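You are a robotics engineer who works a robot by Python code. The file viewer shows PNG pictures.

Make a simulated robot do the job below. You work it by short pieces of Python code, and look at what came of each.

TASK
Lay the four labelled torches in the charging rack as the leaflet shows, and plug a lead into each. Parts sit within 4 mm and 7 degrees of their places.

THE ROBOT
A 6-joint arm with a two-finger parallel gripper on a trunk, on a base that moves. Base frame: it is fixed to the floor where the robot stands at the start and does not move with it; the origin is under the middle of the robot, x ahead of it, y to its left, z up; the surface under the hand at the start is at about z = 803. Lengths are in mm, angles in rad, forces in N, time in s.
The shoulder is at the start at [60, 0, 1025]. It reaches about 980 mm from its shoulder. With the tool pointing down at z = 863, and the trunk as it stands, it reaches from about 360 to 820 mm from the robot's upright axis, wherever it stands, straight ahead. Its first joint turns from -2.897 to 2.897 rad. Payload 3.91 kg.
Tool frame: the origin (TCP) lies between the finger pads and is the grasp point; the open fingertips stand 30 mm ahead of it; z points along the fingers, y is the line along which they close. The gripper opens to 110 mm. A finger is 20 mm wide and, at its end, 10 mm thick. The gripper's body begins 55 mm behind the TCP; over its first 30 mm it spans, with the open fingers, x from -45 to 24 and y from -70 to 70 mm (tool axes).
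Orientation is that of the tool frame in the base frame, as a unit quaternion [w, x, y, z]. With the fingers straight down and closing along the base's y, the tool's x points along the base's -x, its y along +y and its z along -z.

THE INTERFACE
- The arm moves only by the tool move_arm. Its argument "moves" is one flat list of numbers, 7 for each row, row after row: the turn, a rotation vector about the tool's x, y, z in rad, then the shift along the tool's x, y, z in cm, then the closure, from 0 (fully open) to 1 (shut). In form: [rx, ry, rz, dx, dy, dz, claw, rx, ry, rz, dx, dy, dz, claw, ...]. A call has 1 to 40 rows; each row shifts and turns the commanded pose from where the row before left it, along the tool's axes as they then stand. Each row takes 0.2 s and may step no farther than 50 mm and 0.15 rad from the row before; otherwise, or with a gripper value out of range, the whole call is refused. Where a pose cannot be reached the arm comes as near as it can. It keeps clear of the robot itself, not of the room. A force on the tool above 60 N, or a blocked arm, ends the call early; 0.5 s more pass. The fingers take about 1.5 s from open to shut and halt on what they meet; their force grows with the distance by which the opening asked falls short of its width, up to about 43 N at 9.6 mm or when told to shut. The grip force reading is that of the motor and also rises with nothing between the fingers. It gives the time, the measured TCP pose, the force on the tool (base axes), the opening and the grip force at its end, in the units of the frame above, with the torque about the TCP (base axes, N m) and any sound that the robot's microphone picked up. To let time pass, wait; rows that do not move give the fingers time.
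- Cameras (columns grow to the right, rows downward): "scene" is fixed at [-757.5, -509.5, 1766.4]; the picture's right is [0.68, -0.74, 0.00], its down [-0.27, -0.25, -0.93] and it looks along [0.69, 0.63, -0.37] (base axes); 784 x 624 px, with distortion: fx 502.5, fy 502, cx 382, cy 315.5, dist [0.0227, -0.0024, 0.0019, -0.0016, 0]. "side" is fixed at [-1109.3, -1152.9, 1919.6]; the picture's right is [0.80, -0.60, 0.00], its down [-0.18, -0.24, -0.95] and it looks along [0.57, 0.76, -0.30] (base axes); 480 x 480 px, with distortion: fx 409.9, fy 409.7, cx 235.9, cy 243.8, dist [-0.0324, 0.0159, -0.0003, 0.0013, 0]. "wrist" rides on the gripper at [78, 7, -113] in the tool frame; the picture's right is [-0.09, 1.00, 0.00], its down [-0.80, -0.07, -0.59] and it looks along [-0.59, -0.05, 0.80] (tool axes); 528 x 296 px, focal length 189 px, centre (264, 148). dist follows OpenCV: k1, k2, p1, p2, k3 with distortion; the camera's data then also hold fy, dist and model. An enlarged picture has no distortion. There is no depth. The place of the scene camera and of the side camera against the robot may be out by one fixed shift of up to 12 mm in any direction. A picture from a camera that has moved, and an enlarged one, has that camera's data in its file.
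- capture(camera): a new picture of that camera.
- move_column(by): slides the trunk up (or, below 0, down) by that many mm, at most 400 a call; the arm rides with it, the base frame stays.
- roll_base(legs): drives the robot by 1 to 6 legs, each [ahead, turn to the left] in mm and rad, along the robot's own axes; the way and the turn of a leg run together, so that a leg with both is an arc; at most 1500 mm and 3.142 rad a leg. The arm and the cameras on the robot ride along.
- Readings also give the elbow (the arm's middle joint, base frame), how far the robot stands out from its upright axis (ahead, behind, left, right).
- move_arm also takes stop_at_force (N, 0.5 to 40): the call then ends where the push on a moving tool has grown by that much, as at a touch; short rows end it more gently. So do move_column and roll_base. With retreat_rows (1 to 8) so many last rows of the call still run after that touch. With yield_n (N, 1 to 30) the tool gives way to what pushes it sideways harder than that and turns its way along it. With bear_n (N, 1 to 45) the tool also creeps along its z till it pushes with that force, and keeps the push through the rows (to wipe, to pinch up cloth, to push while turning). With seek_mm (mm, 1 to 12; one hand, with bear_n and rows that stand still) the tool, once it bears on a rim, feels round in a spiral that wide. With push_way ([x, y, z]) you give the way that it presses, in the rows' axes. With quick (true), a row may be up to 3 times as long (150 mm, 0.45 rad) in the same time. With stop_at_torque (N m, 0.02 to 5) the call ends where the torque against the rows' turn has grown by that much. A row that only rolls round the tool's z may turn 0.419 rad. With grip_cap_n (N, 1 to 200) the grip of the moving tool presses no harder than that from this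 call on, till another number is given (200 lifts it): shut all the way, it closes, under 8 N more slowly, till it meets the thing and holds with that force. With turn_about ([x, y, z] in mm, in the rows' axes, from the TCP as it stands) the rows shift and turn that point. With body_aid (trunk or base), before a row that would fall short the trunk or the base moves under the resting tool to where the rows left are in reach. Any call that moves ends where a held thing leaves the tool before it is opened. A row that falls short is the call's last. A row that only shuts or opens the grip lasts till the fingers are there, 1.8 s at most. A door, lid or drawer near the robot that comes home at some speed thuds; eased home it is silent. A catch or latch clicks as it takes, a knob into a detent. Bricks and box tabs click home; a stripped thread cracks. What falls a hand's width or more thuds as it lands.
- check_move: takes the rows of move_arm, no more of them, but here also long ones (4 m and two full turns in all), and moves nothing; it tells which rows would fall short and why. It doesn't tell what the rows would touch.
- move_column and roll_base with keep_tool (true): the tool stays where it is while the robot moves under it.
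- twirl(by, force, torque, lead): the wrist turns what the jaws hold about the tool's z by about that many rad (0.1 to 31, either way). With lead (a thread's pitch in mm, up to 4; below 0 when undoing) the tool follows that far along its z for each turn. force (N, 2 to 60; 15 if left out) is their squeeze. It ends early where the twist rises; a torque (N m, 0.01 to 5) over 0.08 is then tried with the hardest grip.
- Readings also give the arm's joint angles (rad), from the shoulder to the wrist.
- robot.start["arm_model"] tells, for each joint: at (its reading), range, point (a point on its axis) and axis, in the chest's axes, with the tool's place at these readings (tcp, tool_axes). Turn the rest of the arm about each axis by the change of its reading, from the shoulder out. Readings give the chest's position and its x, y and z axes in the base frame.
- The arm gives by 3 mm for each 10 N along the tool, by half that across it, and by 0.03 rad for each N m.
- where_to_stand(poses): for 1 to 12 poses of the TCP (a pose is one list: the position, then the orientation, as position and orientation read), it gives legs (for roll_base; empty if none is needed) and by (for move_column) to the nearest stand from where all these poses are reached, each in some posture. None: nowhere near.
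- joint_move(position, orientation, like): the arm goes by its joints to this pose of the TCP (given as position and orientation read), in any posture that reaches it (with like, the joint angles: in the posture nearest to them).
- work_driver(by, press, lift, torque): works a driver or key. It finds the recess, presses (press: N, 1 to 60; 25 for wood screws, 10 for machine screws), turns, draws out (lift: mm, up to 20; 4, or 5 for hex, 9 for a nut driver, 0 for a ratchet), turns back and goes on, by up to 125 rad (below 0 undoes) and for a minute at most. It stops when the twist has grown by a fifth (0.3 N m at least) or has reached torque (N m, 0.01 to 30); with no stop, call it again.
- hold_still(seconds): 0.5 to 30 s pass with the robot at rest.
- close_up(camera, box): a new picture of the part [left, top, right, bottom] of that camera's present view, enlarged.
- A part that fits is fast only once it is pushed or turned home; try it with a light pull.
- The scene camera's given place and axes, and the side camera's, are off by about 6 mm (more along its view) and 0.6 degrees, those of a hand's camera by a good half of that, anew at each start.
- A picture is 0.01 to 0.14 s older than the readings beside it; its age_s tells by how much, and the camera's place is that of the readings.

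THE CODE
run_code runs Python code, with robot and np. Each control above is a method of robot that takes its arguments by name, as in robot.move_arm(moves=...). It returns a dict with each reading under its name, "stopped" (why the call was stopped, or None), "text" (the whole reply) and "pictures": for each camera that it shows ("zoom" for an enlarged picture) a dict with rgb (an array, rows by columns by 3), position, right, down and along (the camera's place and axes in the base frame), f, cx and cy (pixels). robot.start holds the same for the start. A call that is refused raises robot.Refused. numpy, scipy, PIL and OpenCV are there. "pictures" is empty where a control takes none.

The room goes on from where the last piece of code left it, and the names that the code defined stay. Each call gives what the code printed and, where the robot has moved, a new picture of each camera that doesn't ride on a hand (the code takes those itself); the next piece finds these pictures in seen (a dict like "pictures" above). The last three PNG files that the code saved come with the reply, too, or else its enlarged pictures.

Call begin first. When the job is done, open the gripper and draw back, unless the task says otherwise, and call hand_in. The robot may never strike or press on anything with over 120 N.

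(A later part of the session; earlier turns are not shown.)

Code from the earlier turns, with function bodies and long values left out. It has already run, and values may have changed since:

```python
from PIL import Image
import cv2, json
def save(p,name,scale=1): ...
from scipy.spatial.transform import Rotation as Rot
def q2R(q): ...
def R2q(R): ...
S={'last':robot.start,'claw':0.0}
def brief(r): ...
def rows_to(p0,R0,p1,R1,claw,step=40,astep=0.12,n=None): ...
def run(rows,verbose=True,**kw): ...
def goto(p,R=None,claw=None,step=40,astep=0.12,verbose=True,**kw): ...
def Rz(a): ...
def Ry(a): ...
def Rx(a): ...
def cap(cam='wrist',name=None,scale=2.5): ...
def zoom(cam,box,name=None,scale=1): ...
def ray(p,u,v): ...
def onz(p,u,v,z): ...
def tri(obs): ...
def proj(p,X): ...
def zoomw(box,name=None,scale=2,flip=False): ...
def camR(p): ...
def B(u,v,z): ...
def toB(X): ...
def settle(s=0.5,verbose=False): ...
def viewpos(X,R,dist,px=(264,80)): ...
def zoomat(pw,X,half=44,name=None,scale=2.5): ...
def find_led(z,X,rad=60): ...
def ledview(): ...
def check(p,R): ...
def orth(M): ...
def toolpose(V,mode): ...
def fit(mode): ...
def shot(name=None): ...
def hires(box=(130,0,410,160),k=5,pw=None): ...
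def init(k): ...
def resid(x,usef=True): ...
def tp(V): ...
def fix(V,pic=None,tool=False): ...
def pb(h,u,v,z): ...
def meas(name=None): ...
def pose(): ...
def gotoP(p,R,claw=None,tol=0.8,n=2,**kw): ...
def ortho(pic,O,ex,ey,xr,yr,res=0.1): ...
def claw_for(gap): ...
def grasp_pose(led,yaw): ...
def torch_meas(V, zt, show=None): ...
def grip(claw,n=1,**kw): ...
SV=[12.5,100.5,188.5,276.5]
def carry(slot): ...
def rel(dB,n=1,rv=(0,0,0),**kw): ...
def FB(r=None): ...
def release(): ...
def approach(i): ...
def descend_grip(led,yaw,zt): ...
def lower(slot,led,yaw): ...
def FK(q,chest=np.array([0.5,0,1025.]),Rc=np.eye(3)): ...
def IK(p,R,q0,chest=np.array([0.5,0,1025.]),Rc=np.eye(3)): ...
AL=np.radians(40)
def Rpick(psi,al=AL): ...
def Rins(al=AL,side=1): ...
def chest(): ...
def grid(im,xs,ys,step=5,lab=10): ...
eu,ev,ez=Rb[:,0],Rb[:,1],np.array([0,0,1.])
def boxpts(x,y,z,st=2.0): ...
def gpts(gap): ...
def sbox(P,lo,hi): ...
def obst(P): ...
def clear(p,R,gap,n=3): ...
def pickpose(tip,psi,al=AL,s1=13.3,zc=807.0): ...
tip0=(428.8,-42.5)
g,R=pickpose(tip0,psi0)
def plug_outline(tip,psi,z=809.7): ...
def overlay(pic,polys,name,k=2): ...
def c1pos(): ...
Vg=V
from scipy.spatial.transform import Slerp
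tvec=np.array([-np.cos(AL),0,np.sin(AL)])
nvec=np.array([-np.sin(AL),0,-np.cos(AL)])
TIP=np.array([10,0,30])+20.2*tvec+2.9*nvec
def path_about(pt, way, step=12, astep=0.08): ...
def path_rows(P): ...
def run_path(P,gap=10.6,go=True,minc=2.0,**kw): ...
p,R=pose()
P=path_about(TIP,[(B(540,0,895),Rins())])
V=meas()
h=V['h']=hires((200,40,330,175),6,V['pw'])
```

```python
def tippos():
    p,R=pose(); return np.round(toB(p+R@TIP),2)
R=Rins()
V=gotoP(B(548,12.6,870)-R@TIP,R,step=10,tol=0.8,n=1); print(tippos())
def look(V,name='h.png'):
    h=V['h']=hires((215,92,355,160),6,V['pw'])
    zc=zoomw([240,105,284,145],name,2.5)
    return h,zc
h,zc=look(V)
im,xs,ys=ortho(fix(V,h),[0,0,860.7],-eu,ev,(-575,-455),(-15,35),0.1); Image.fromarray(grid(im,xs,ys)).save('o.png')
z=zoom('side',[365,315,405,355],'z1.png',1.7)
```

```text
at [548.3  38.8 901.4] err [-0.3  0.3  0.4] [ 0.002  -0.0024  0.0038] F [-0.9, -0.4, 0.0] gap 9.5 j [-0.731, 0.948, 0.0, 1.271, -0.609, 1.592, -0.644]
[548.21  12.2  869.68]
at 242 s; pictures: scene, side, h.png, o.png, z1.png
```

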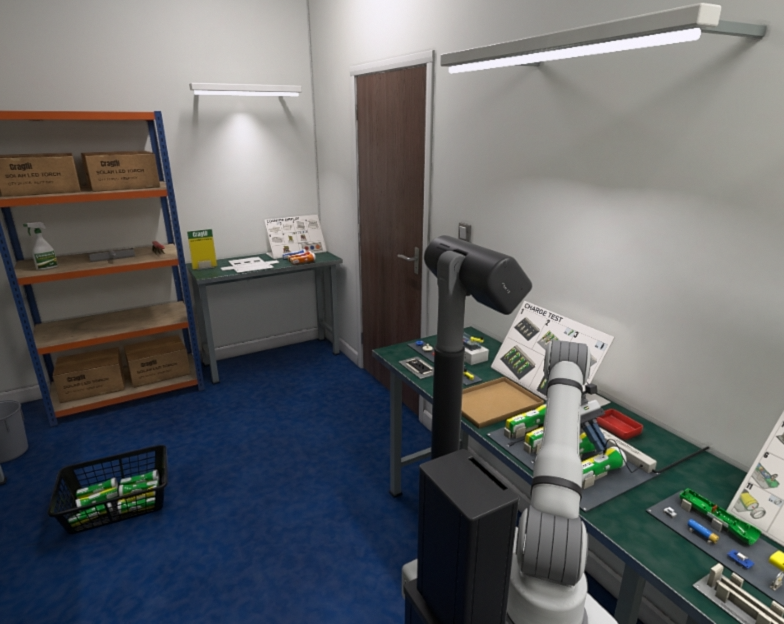

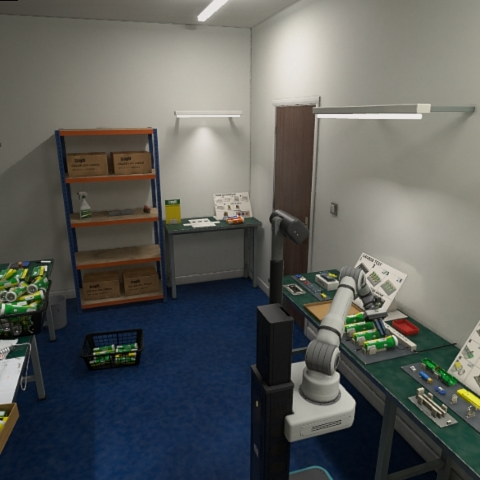

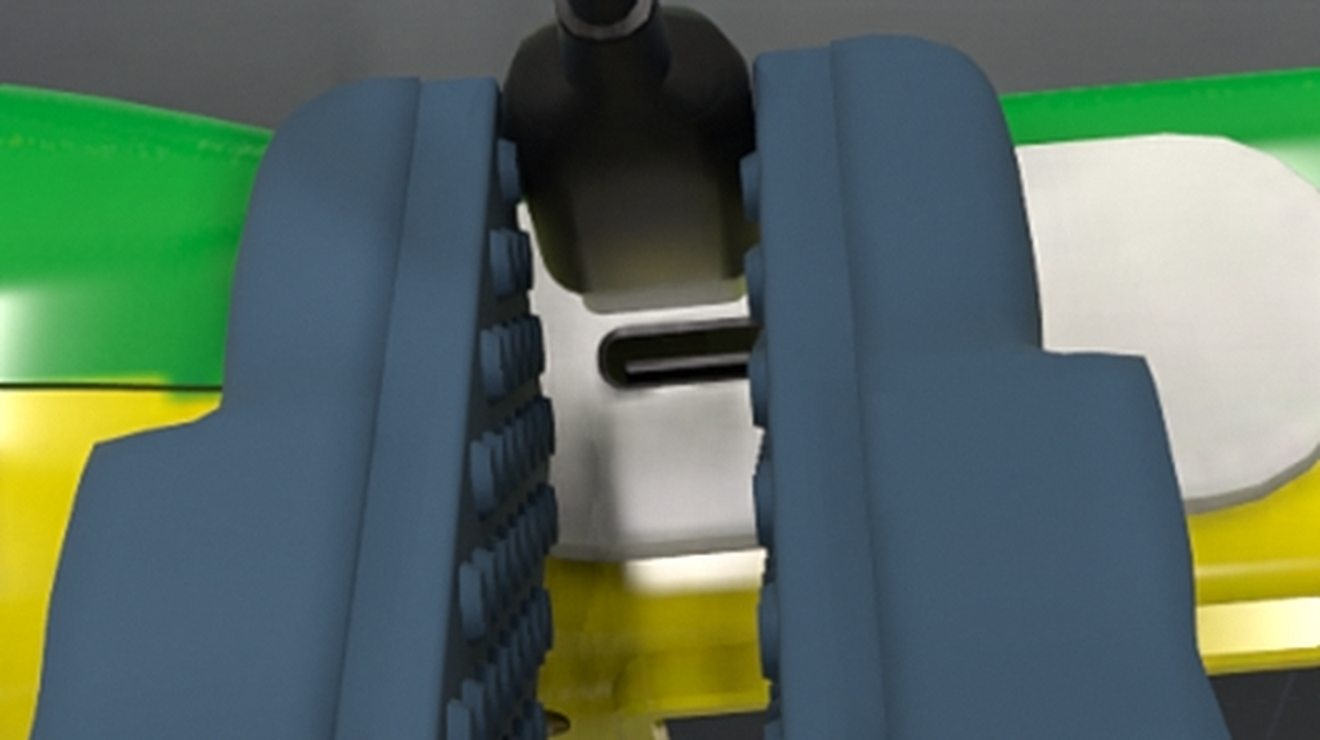

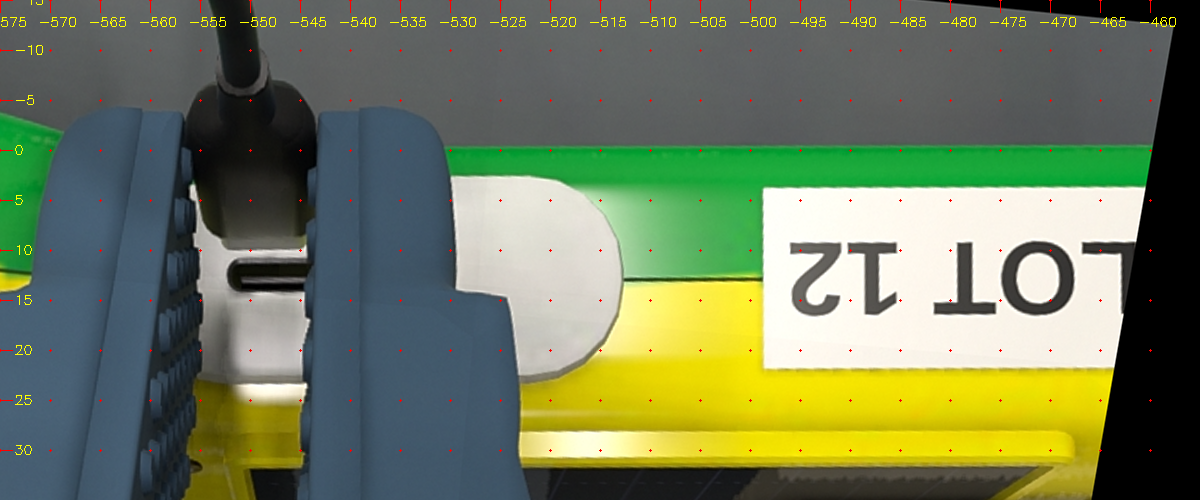

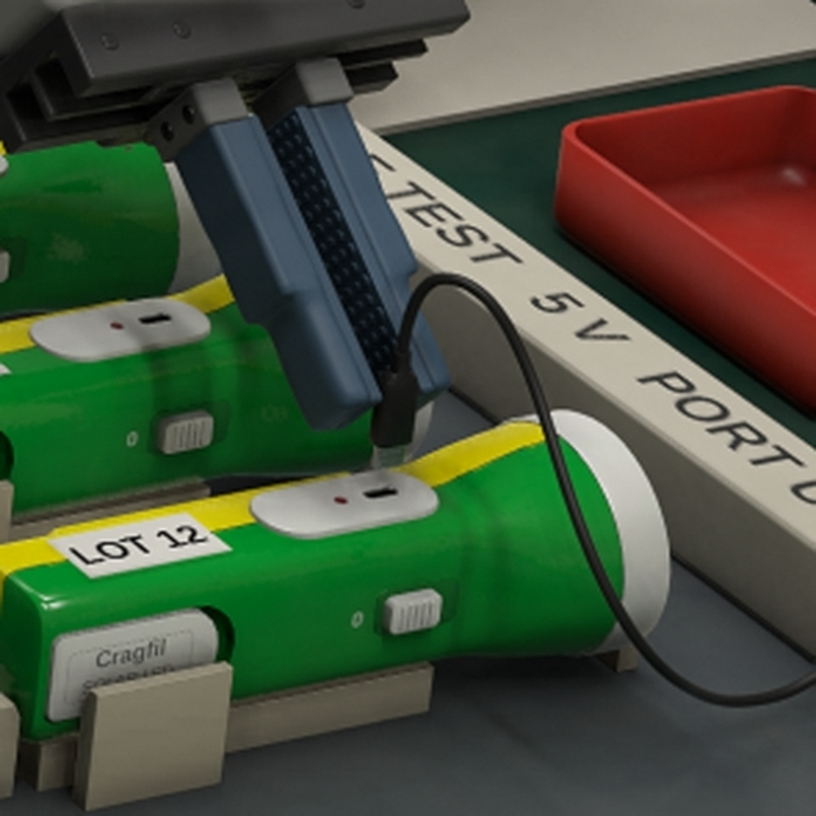

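```python
def portview(V,slot,name='o.png'):
    h=V['h']=hires((225,95,335,150),6,V['pw'])
    f=fix(V,h); v0=SV[slot]
    im,xs,ys=ortho(f,[0,0,860.7],-eu,ev,(-562,-494),(v0-16,v0+16),0.05)
    p,R=pose(); T=p+R@TIP
    def px(X): 
        b=toB(X); return (int(round((-b[0]-xs[0])/0.05)),int(round((b[1]-ys[0])/0.05)))
    # tip outline as seen (red) and dropped vertically (blue)
    C_=[T+R@(a*np.array([0,1,0])+b*nvec) for a,b in [(4.1,1.2),(-4.1,1.2),(-4.1,-1.2),(4.1,-1.2)]]
    seen_=[f['position']+(c-f['position'])*(860.7-f['position'][2])/(c[2]-f['position'][2]) for c in C_]
    im=grid(im,xs,ys,step=2)
    cv2.polylines(im,[np.array([px(c) for c in seen_])],True,(255,0,0),1); cv2.polylines(im,[np.array([px(c) for c in C_])],True,(0,160,255),1)
    Image.fromarray(im).save(name); print('tip',tippos(),'F',FB(),'gap',S['last']['finger_gap'])
rel([-0.3,0.25,-6],3,verbose=False); V=meas(); portview(V,0)
z=zoom('side',[370,325,400,355],'z1.png',1.7)
```

```text
tip [548.28  13.56 864.55] F [-0.1 -0.2 -0.3] gap 9.5
at 243 s; pictures: scene, side, o.png, z1.png
```

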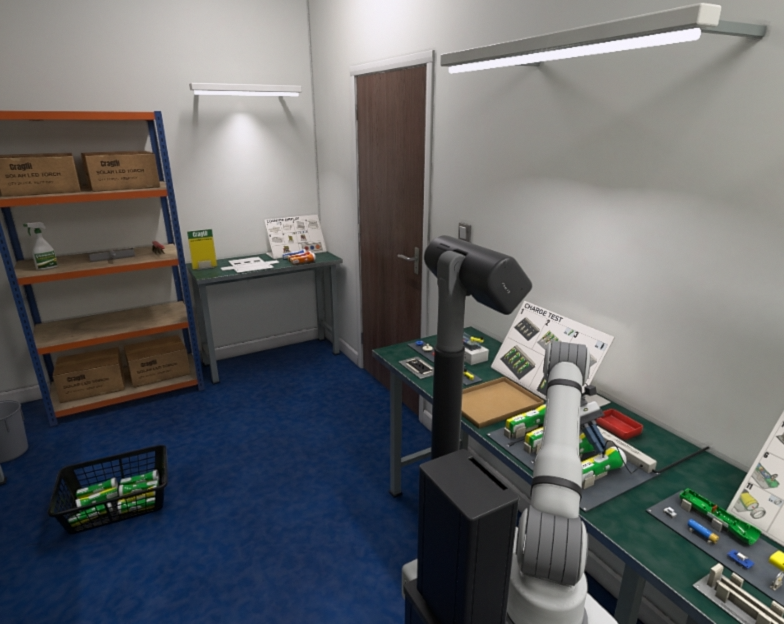

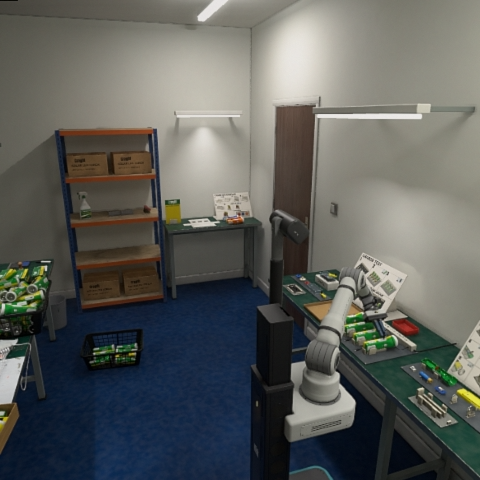

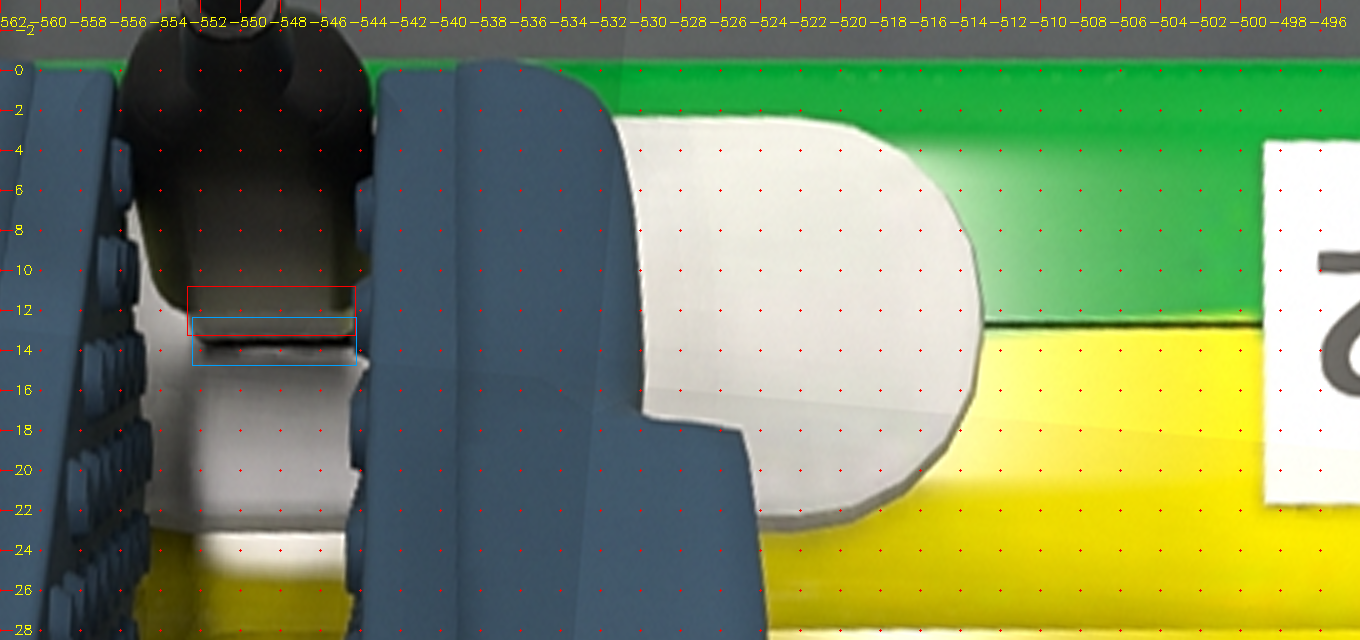

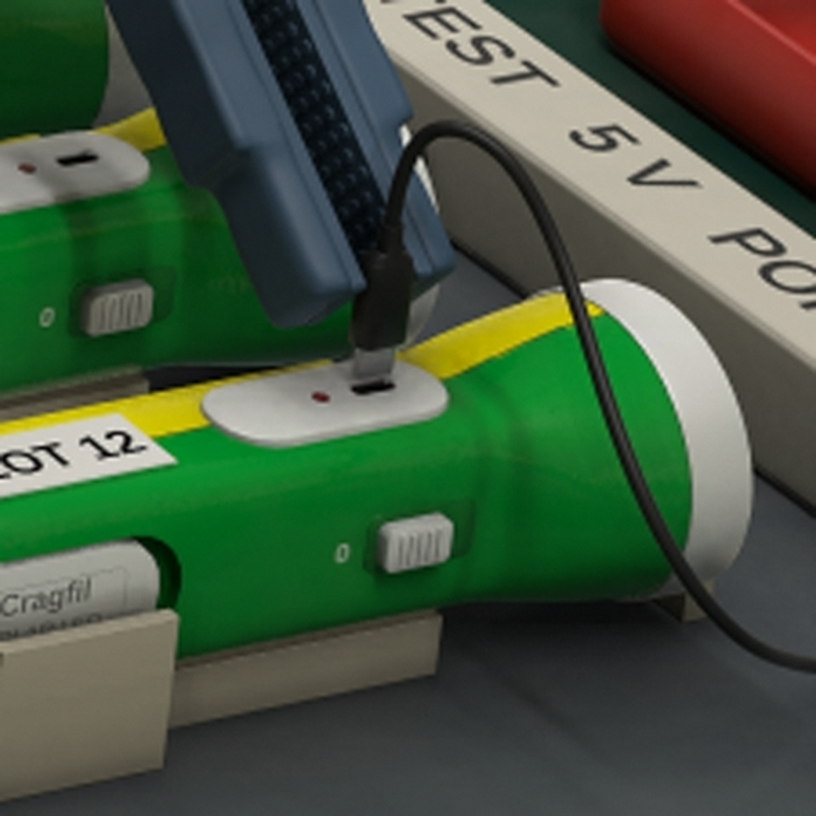

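```python
def portoff(V,slot):
    f=fix(V,V['h']); v0=SV[slot]
    im,xs,ys=ortho(f,[0,0,860.7],eu,ev,(503,530),(v0-16,v0+16),0.05); g=im.astype(float)
    sat=(g.max(2)-g.min(2))/(g.max(2)+1e-3)
    def cross(prof,c,i0,step):
        lo=np.median(prof[i0-8:i0+8]); i=i0
        while prof[i]<lo+0.15: i+=step
        hi=prof[i+step*8]; th=(lo+hi)/2; i=i0
        while prof[i]<th: i+=step
        return c[i]
    cols=(xs>523.5)&(xs<527); prof=sat[:,cols].mean(1); vfar=cross(prof,ys,int(np.argmin(abs(ys-v0))),-1)
    vc=vfar+10.0
    rows=(ys>vc+0.9)&(ys<vc+1.6); prof=sat[rows].mean(0); ut=cross(prof,xs,int(np.argmin(abs(xs-518))),-1)
    port=np.array([ut+35.0,vc]); t=tippos(); d=port-t[:2]-TB
    print('port',np.round(port,2),'tip',t,'move',np.round(d,2)); return d
TB=np.array([0,0.12])
d=portoff(V,0)
rel([d[0],d[1],-1.0],2,verbose=False); V=meas(); portview(V,0); d=portoff(V,0)
```

```text
port [548.   12.2] tip [548.28  13.56 864.55] move [-0.28 -1.48]
tip [548.26  11.14 863.5 ] F [ 0.   0.2 -0.5] gap 9.5
port [548.05  12.15] tip [548.26  11.14 863.5 ] move [-0.21  0.89]
at 245 s; pictures: scene, side, o.png
```

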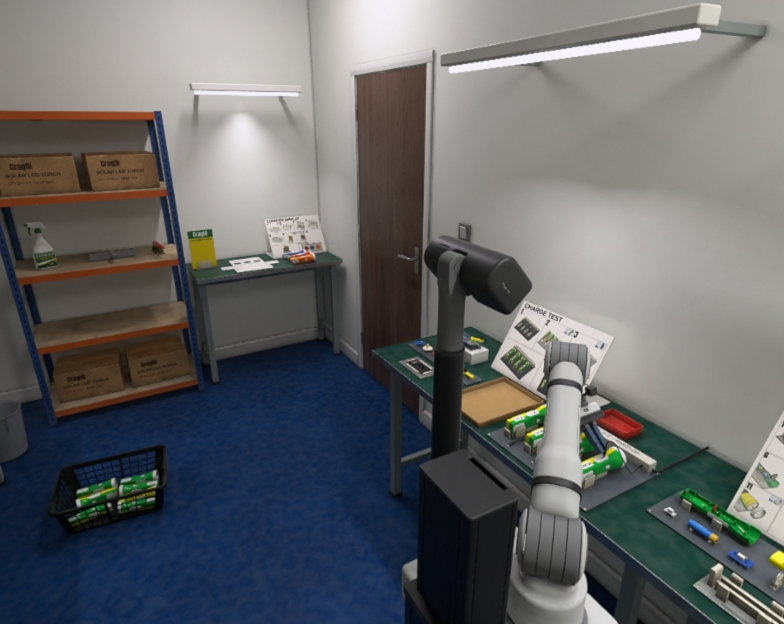

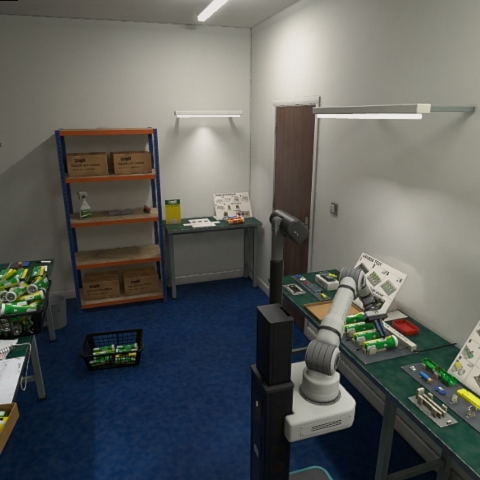

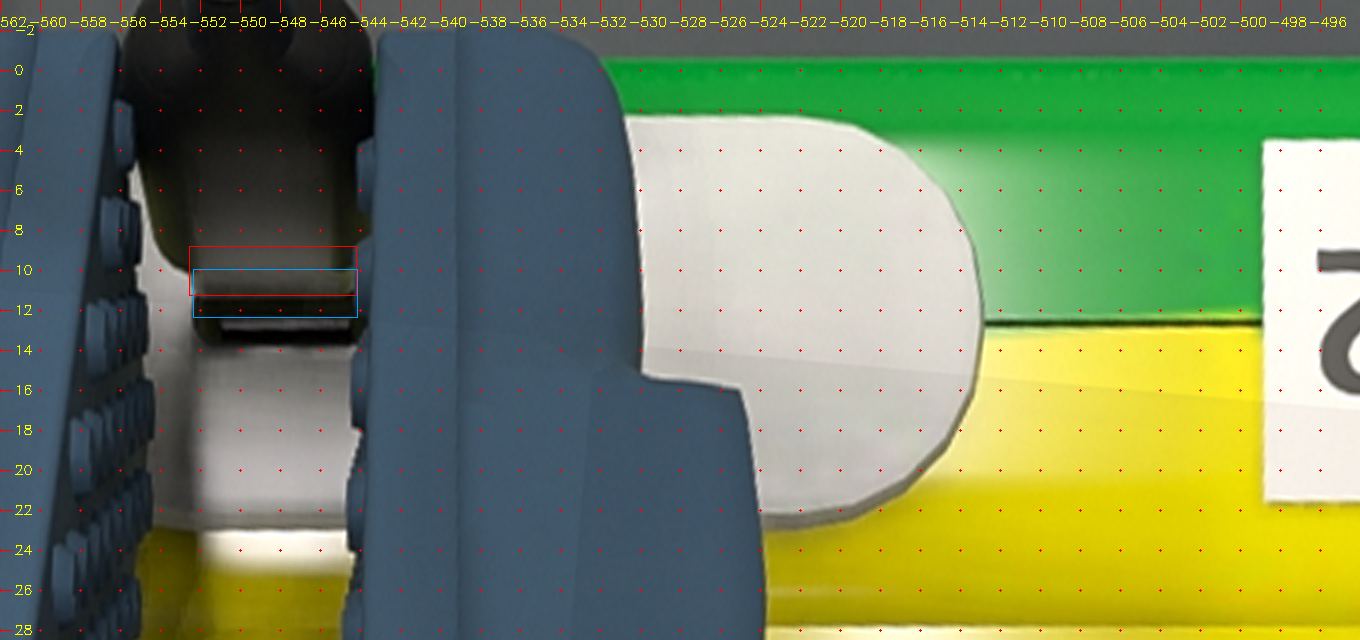

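```python
TB=np.array([0.2,0.1])
def quickoff(slot):
    V=meas(); V['h']=hires((268,100,320,130),6,V['pw']); return V,portoff(V,slot)
for i in range(5):
    d=d if i else portoff(V,0)
    if np.abs(d).max()<0.3: break
    rel([d[0]*0.7,d[1]*0.7,0],1,verbose=False); V,d=quickoff(0)
portview(V,0)
```

```text
port [548.05  12.15] tip [548.26  11.14 863.5 ] move [-0.41  0.91]
port [547.8  12.6] tip [547.56  12.07 863.1 ] move [0.04 0.43]
port [547.8   12.55] tip [547.57  12.03 863.09] move [0.03 0.42]
port [548.75  11.85] tip [548.6   12.13 863.29] move [-0.05 -0.38]
port [548.7   11.85] tip [548.54  12.11 863.25] move [-0.04 -0.36]
port [548.7   11.85] tip [548.54  12.1  863.25] move [-0.04 -0.35]
tip [548.54  12.1  863.25] F [0.2 0.7 0.2] gap 9.5
at 249 s; pictures: scene, side, o.png
```

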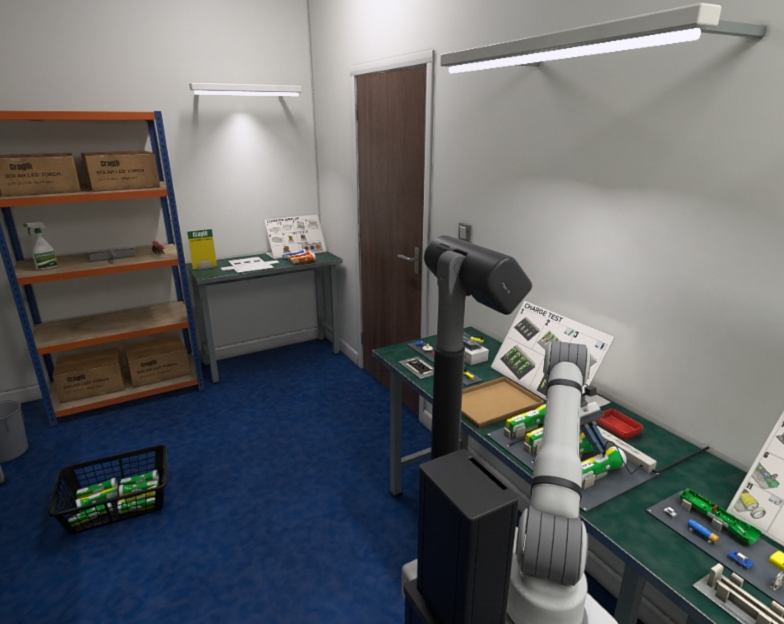

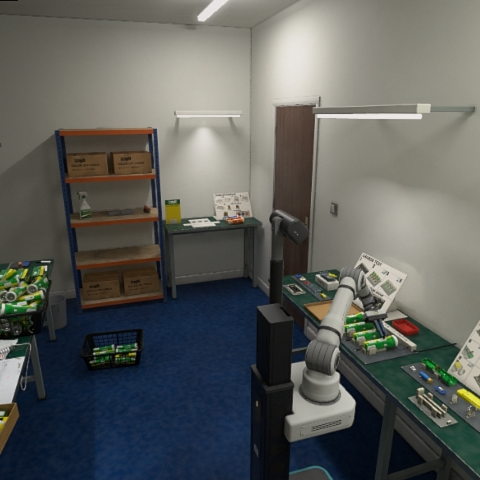

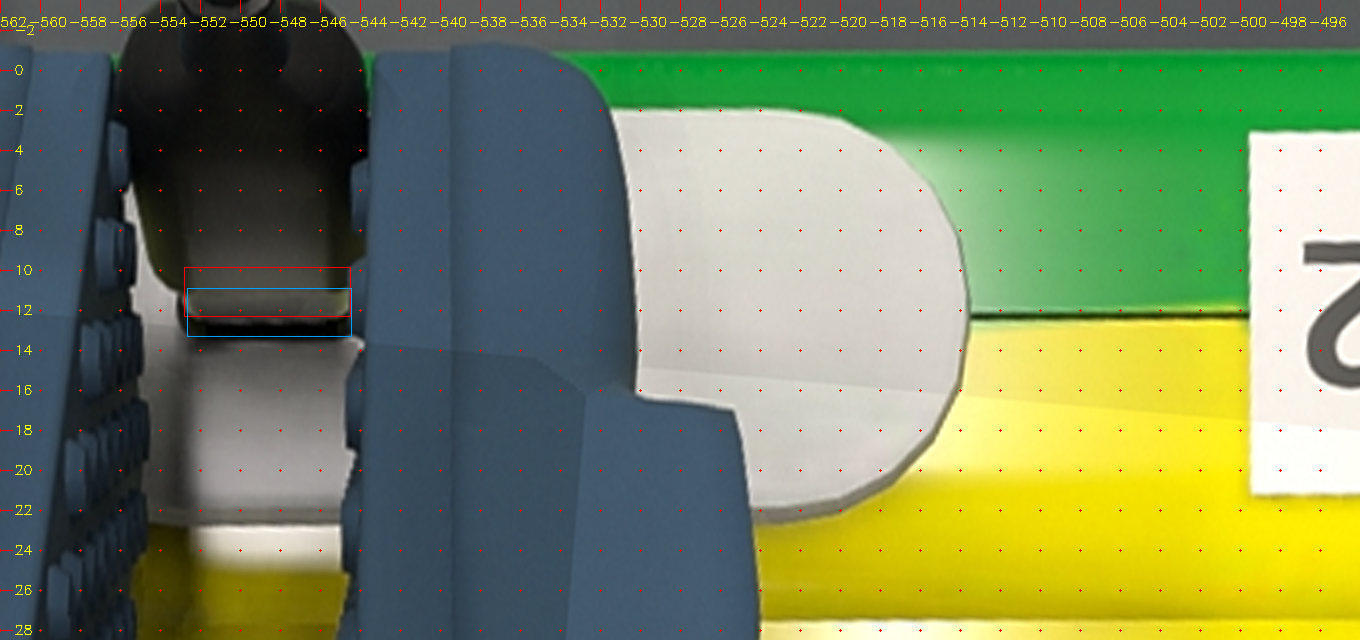

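```python
r=rel([0,0,-8],12,stop_at_force=3); print(r['text']); V=meas(); portview(V,0); d=portoff(V,0)
z=zoom('side',[370,325,400,355],'z1.png',1.7)
```

```text
t 250.7 pos [ 531.5 -138.7  894.1] q [-0.346 -0.529  0.734 -0.246] F [-0.1, -0.1, 0.5] T [-0.05, 0.0, 0.0] gap 9.5 gf 32.5 stop stopped in row 6: the force on the tool changed by as much as was asked; the commanded pose now lies on the row's line, as far along as the tool got
t: 250.7
position: [531.5, -138.7, 894.1]
orientation: [-0.346, -0.529, 0.734, -0.246]
ft_force: [-0.1, -0.1, 0.5]
ft_torque: [-0.05, 0.0, 0.0]
finger_gap: 9.5
grip_force: 32.5
joint angles: [-0.733, 0.958, 0.0, 1.272, -0.609, 1.583, -0.635]
elbow: [292.2, -111.8, 1220.4]
joints allow a turn about the tool's z of: [3.491, -2.269]
trunk travel left (down, up): [-448.0, 162.0]
robot x, y, heading: [-85.6, -229.4, -0.334]
stands out: [610.0, 260.0, 509.0, 263.0]
chest position: [-85.0, -228.8, 1023.1]
chest axes: [[0.9457, -0.3251, -0.0001], [0.3251, 0.9457, 0.0], [0.0001, 0.0, 1.0]]
stopped in row 6: the force on the tool changed by as much as was asked; the commanded pose now lies on the row's line, as far along as the tool got
tip [547.57  11.48 862.22] F [ 0.2 -0.   0.6] gap 9.5
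port [547.65  11.05] tip [547.57  11.48 862.22] move [-0.12 -0.53]
at 251 s; pictures: scene, side, o.png, z1.png
```

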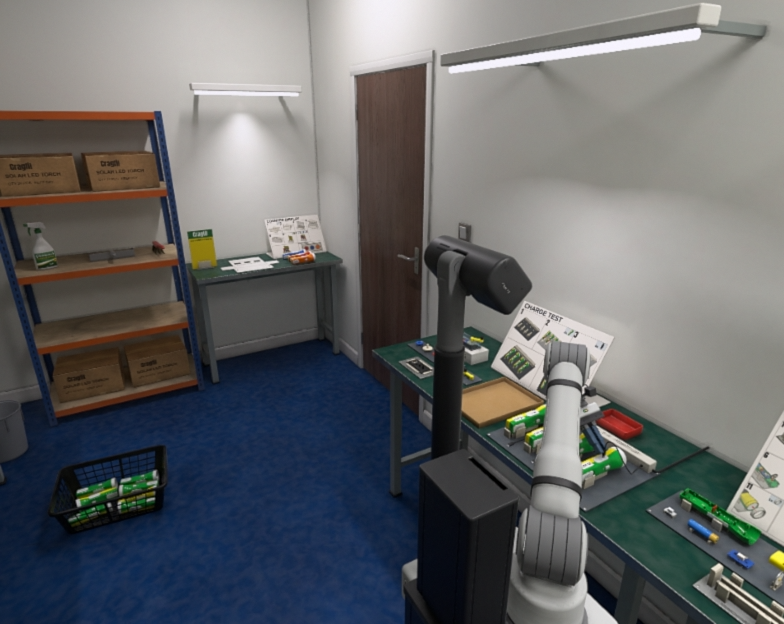

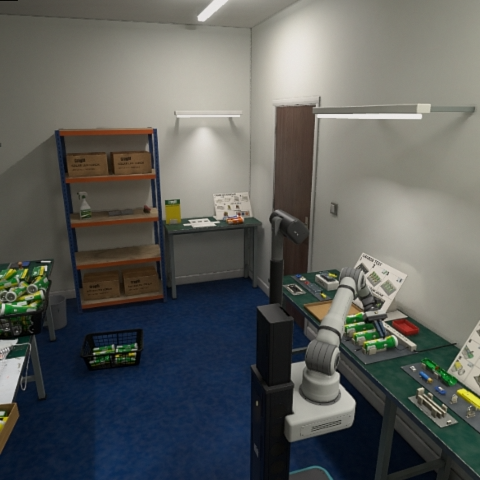

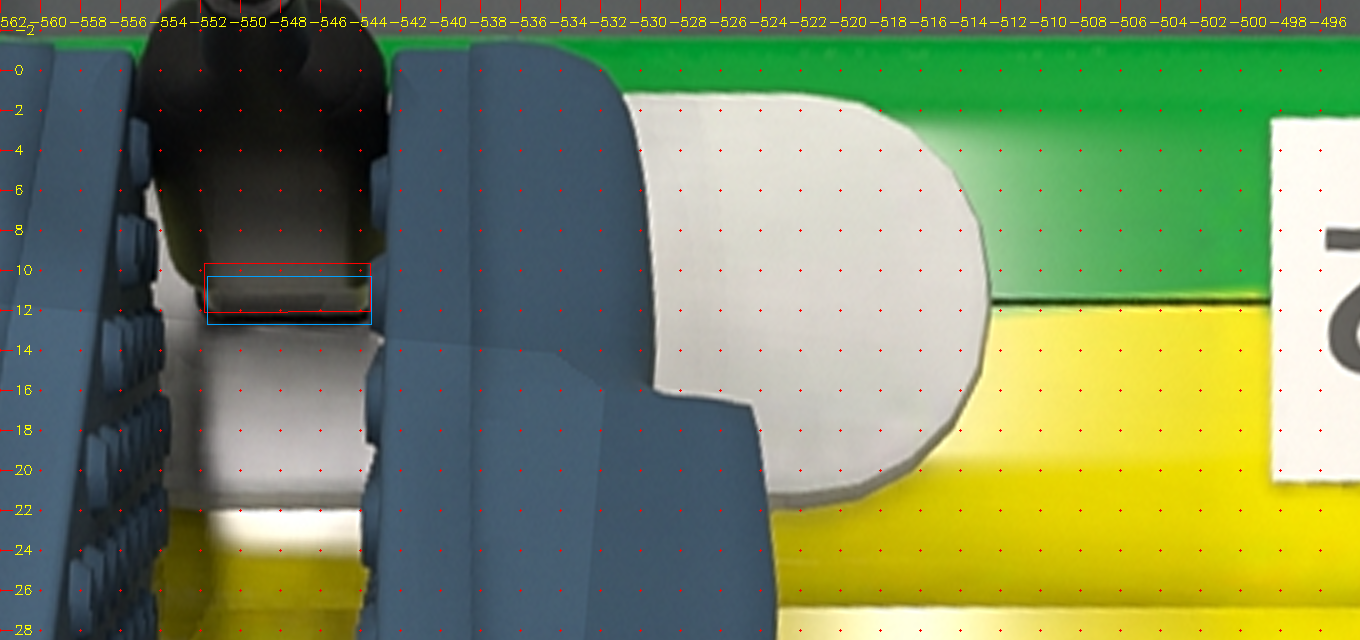

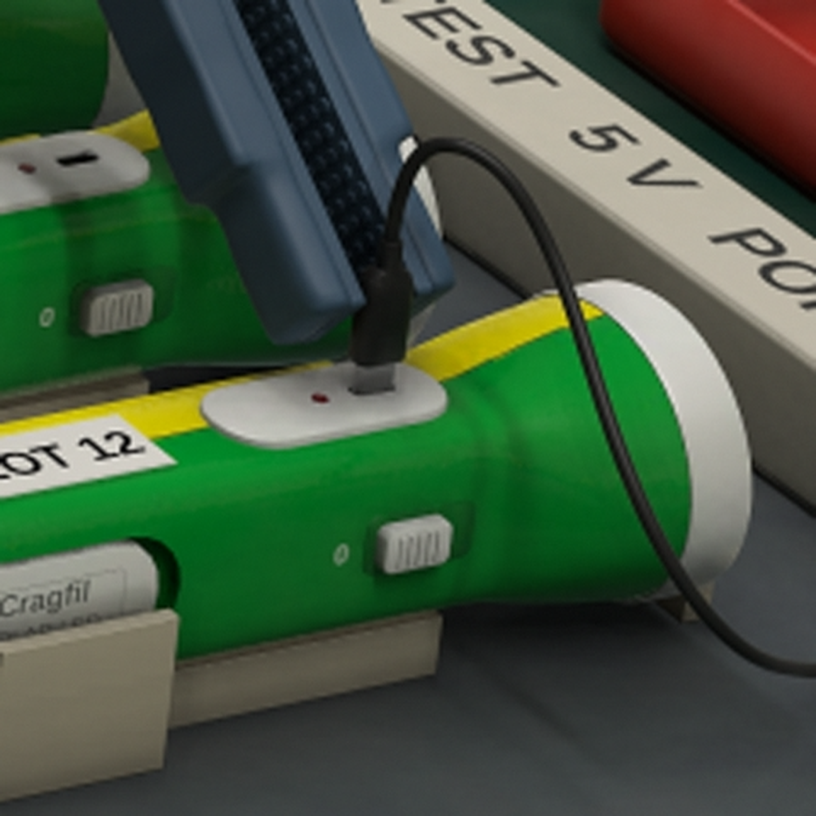

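```python
r=rel([0,0,-6],12,stop_at_force=9); print(r['text']); V=meas(); portview(V,0); d=portoff(V,0)
z=zoom('side',[370,325,400,355],'z1.png',1.7)
```

```text
t 254.3 pos [ 532.5 -136.9  891.6] q [-0.345 -0.529  0.735 -0.245] F [0.4, -0.2, 0.5] T [0.01, -0.03, 0.0] gap 9.5 gf 33.1 stop stopped in row 12: the force on the tool changed by as much as was asked; the commanded pose now lies on the row's line, as far along as the tool got
t: 254.3
position: [532.5, -136.9, 891.6]
orientation: [-0.345, -0.529, 0.735, -0.245]
ft_force: [0.4, -0.2, 0.5]
ft_torque: [0.01, -0.03, 0.0]
finger_gap: 9.5
grip_force: 33.1
joint angles: [-0.733, 0.962, 0.0, 1.272, -0.609, 1.58, -0.634]
elbow: [292.3, -112.3, 1220.7]
joints allow a turn about the tool's z of: [3.491, -2.269]
trunk travel left (down, up): [-448.0, 162.0]
robot x, y, heading: [-85.6, -229.4, -0.334]
stands out: [610.0, 260.0, 510.0, 263.0]
chest position: [-85.0, -228.7, 1023.0]
chest axes: [[0.9457, -0.3251, -0.0001], [0.3251, 0.9457, -0.0001], [0.0001, 0.0, 1.0]]
stopped in row 12: the force on the tool changed by as much as was asked; the commanded pose now lies on the row's line, as far along as the tool got
tip [547.34  12.85 859.53] F [0.3 0.4 0.7] gap 9.5
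port [547.45  12.4 ] tip [547.34  12.85 859.53] move [-0.09 -0.55]
at 255 s; pictures: scene, side, o.png, z1.png
```

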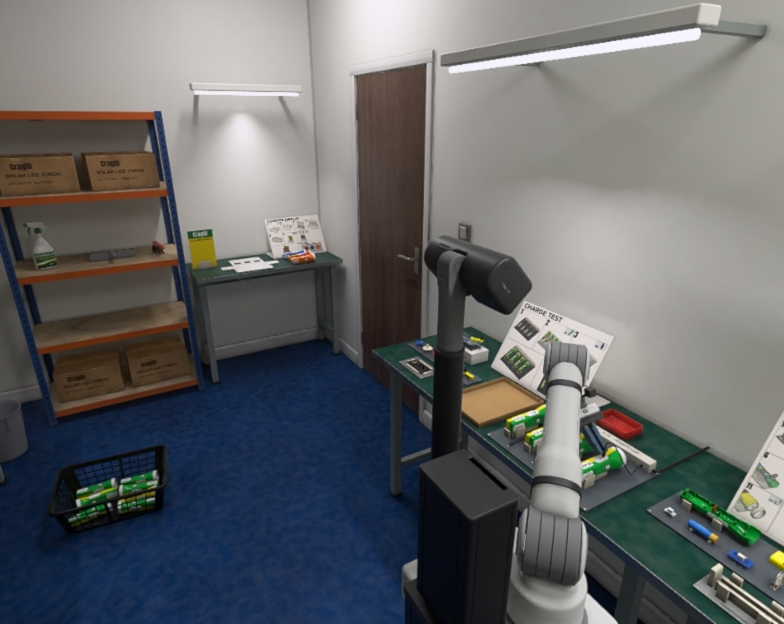

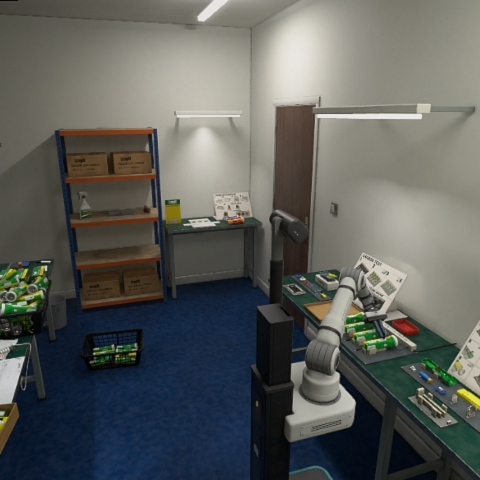

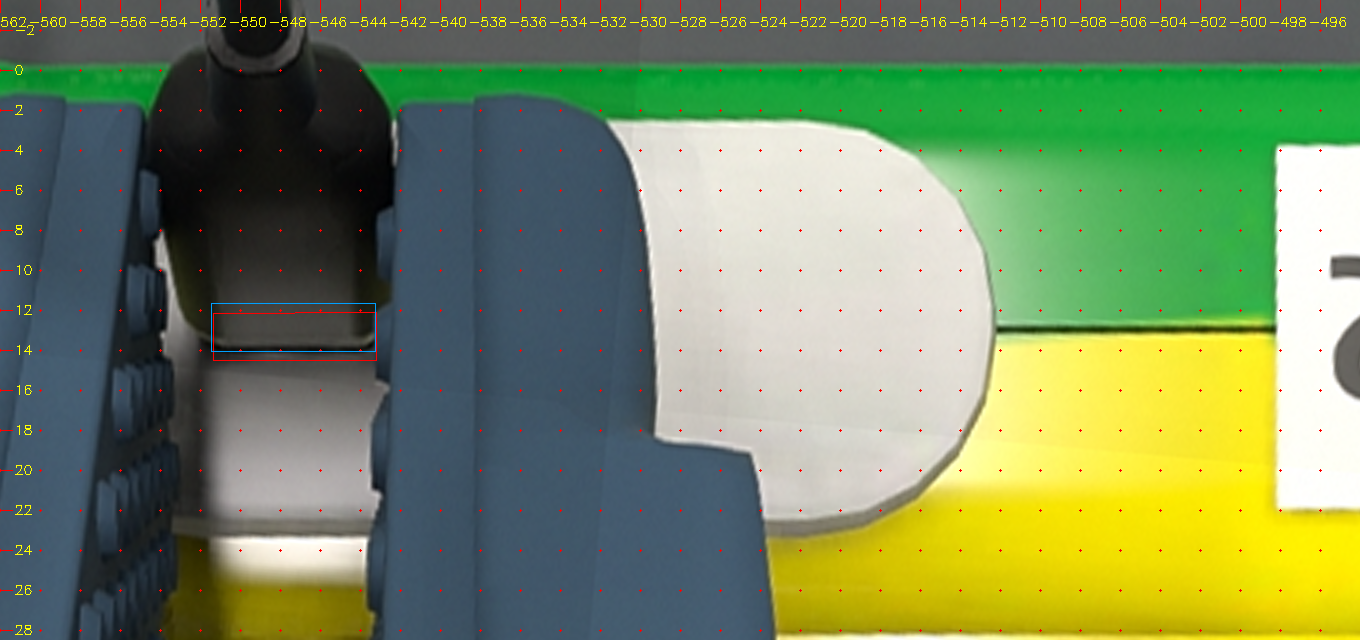

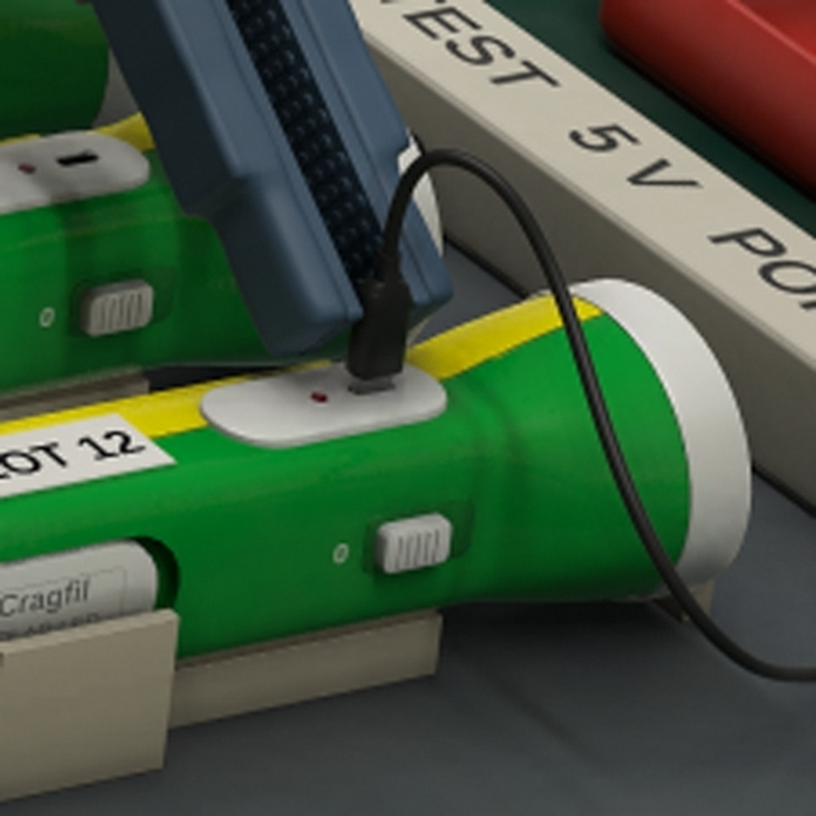

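```python
def c2pos():
    p,R=pose(); return np.round(toB(p+R@np.array([-10,0,30])),1)
print(c2pos())
r=rel([0,0,-7],14,stop_at_force=15); print(r['text']); V=meas(); portview(V,0); d=portoff(V,0); print(c2pos())
z=zoom('side',[370,325,400,355],'z1.png',1.7)
```

```text
[547.4  22.8 864.4]
t 257.8 pos [ 532.2 -136.1  887.7] q [-0.348 -0.527  0.735 -0.248] F [-0.4, -0.2, 10.7] T [-0.25, 0.07, 0.02] gap 9.5 gf 33.6 stop None
t: 257.8
position: [532.2, -136.1, 887.7]
orientation: [-0.348, -0.527, 0.735, -0.248]
ft_force: [-0.4, -0.2, 10.7]
ft_torque: [-0.25, 0.07, 0.02]
finger_gap: 9.5
grip_force: 33.6
joint angles: [-0.735, 0.974, 0.0, 1.265, -0.613, 1.583, -0.628]
elbow: [293.8, -111.3, 1217.8]
joints allow a turn about the tool's z of: [3.491, -2.269]
trunk travel left (down, up): [-448.0, 162.0]
robot x, y, heading: [-85.6, -229.4, -0.334]
stands out: [610.0, 260.0, 511.0, 263.0]
chest position: [-86.4, -228.9, 1024.3]
chest axes: [[0.9457, -0.3251, 0.0005], [0.3251, 0.9457, 0.0003], [-0.0006, -0.0001, 1.0]]
heard: snap
tip [547.12  12.76 856.33] F [ 0.3 -0.8 10.1] gap 9.5
port [547.25  12.45] tip [547.12  12.76 856.33] move [-0.07 -0.41]
[547.1  22.8 861.1]
at 258 s; pictures: scene, side, o.png, z1.png
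```

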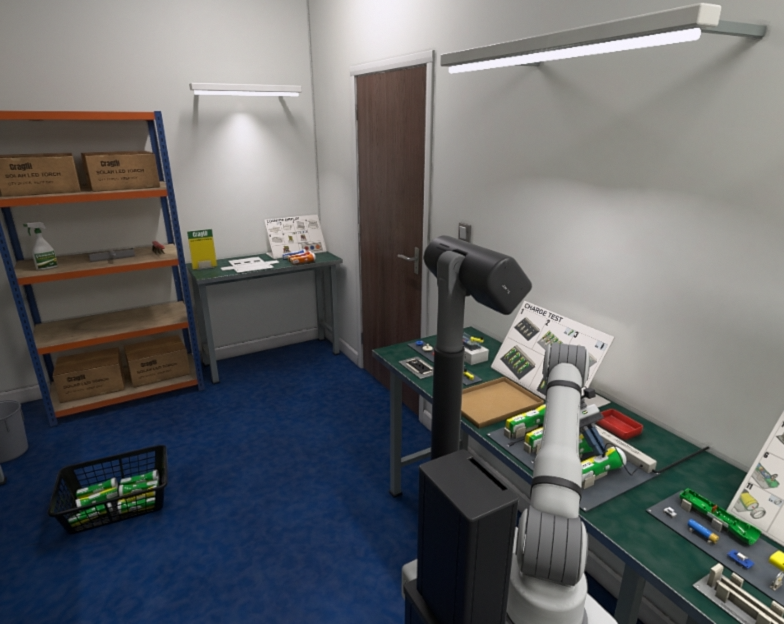

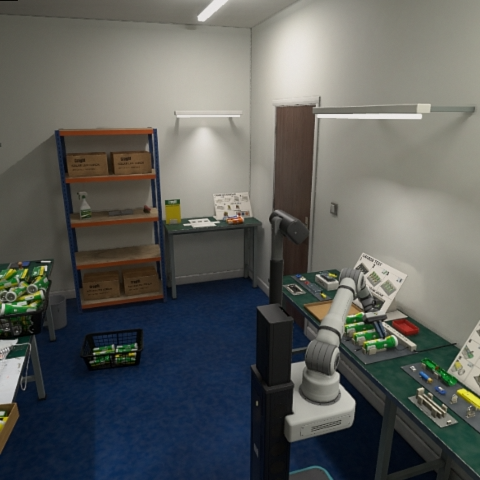

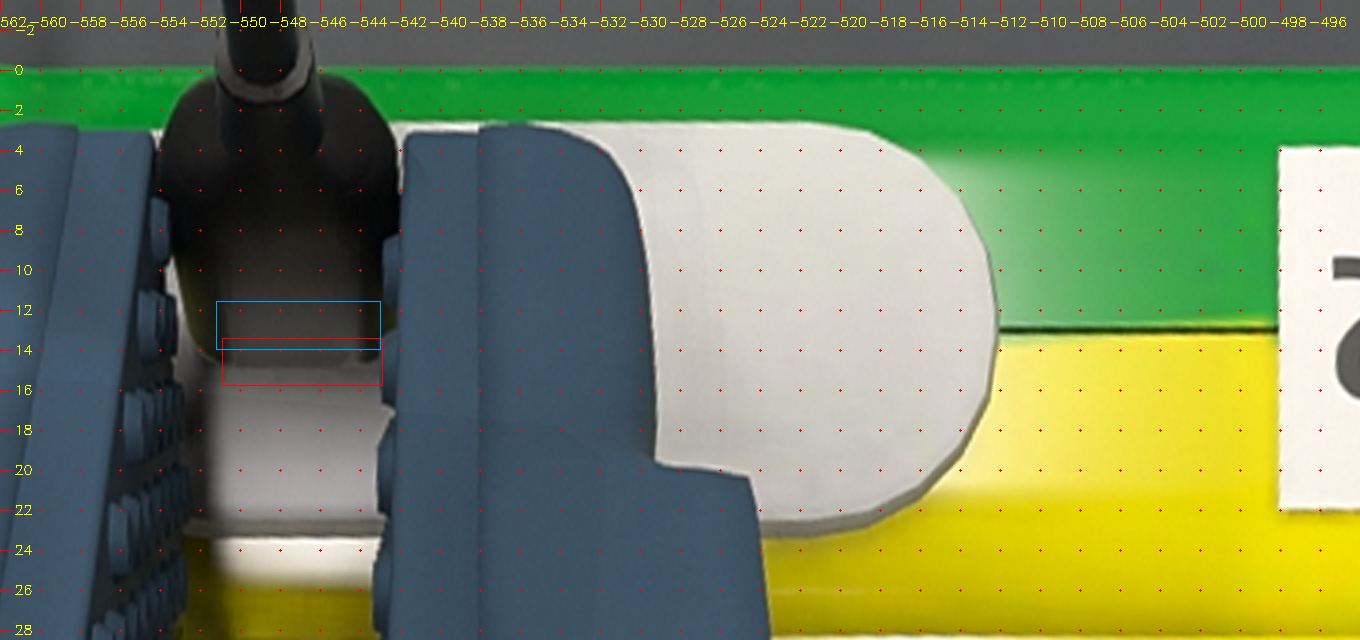

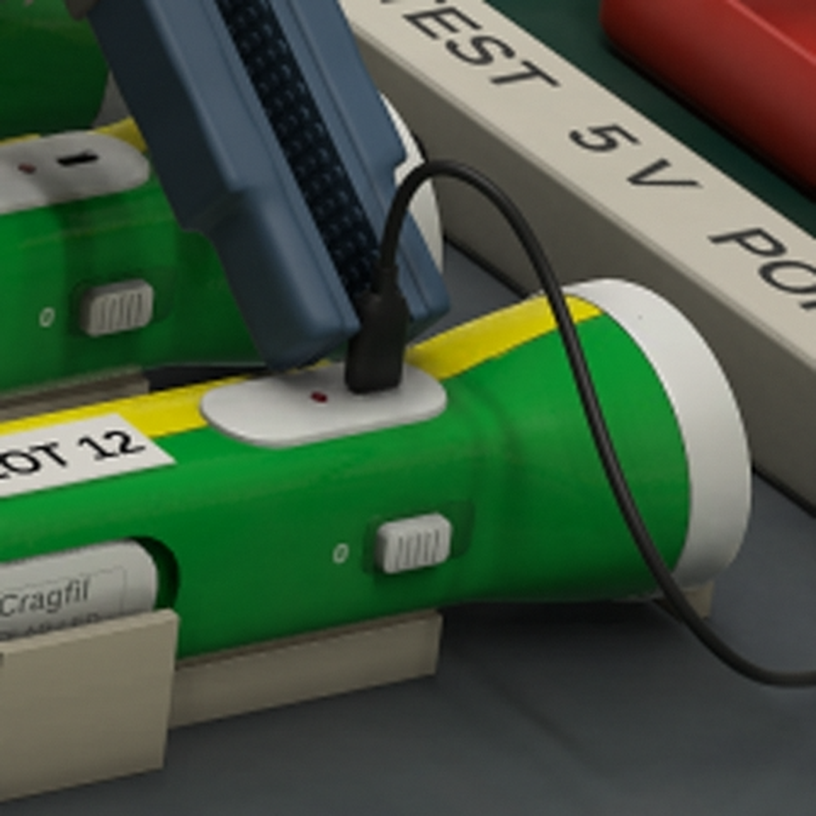

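```python
def unload():
    for i in range(4):
        F=FB()
        if F[2]<2.0: break
        rel([0,0,min(2.0,F[2]*0.17)],2,verbose=False); settle()
    print('F',FB())
def letgo():
    unload()
    r=grip(claw_for(17),2); 
    r=run([[0,0,0,0,0,-0.5,S['claw']]]*3+[[0,0,0,0,0,-1.5,S['claw']]]*3,stop_at_force=6)
    rel([0,0,30],2)
letgo()
V=meas(); h=hires((200,20,340,160),6,V['pw']); save(h,'h.png')
z=zoom('side',[360,315,410,365],'z1.png',1.7)
z=zoom('scene',[580,425,640,485],'z2.png')
```

```text
F [-0.5 -0.3  1.3]
t 263.5 pos [ 532.3 -136.1  887.9] q [-0.346 -0.529  0.735 -0.246] F [0.1, 0.3, 0.3] T [-0.02, 0.02, 0.0] gap 16.6 gf 0.1 stop None
t 266.5 pos [547.4 -93.2 926.4] q [-0.346 -0.529  0.735 -0.246] F [-0.6, 0.1, 0.4] T [-0.02, -0.02, 0.01] gap 16.6 gf 0.1 stop None
t 267.3 pos [547.8 -93.8 958. ] q [-0.345 -0.529  0.735 -0.246] F [-0.6, -0.1, 0.4] T [0.02, 0.01, 0.06] gap 16.6 gf 0.1 stop None
at 268 s; pictures: scene, side, h.png, z1.png, z2.png
```

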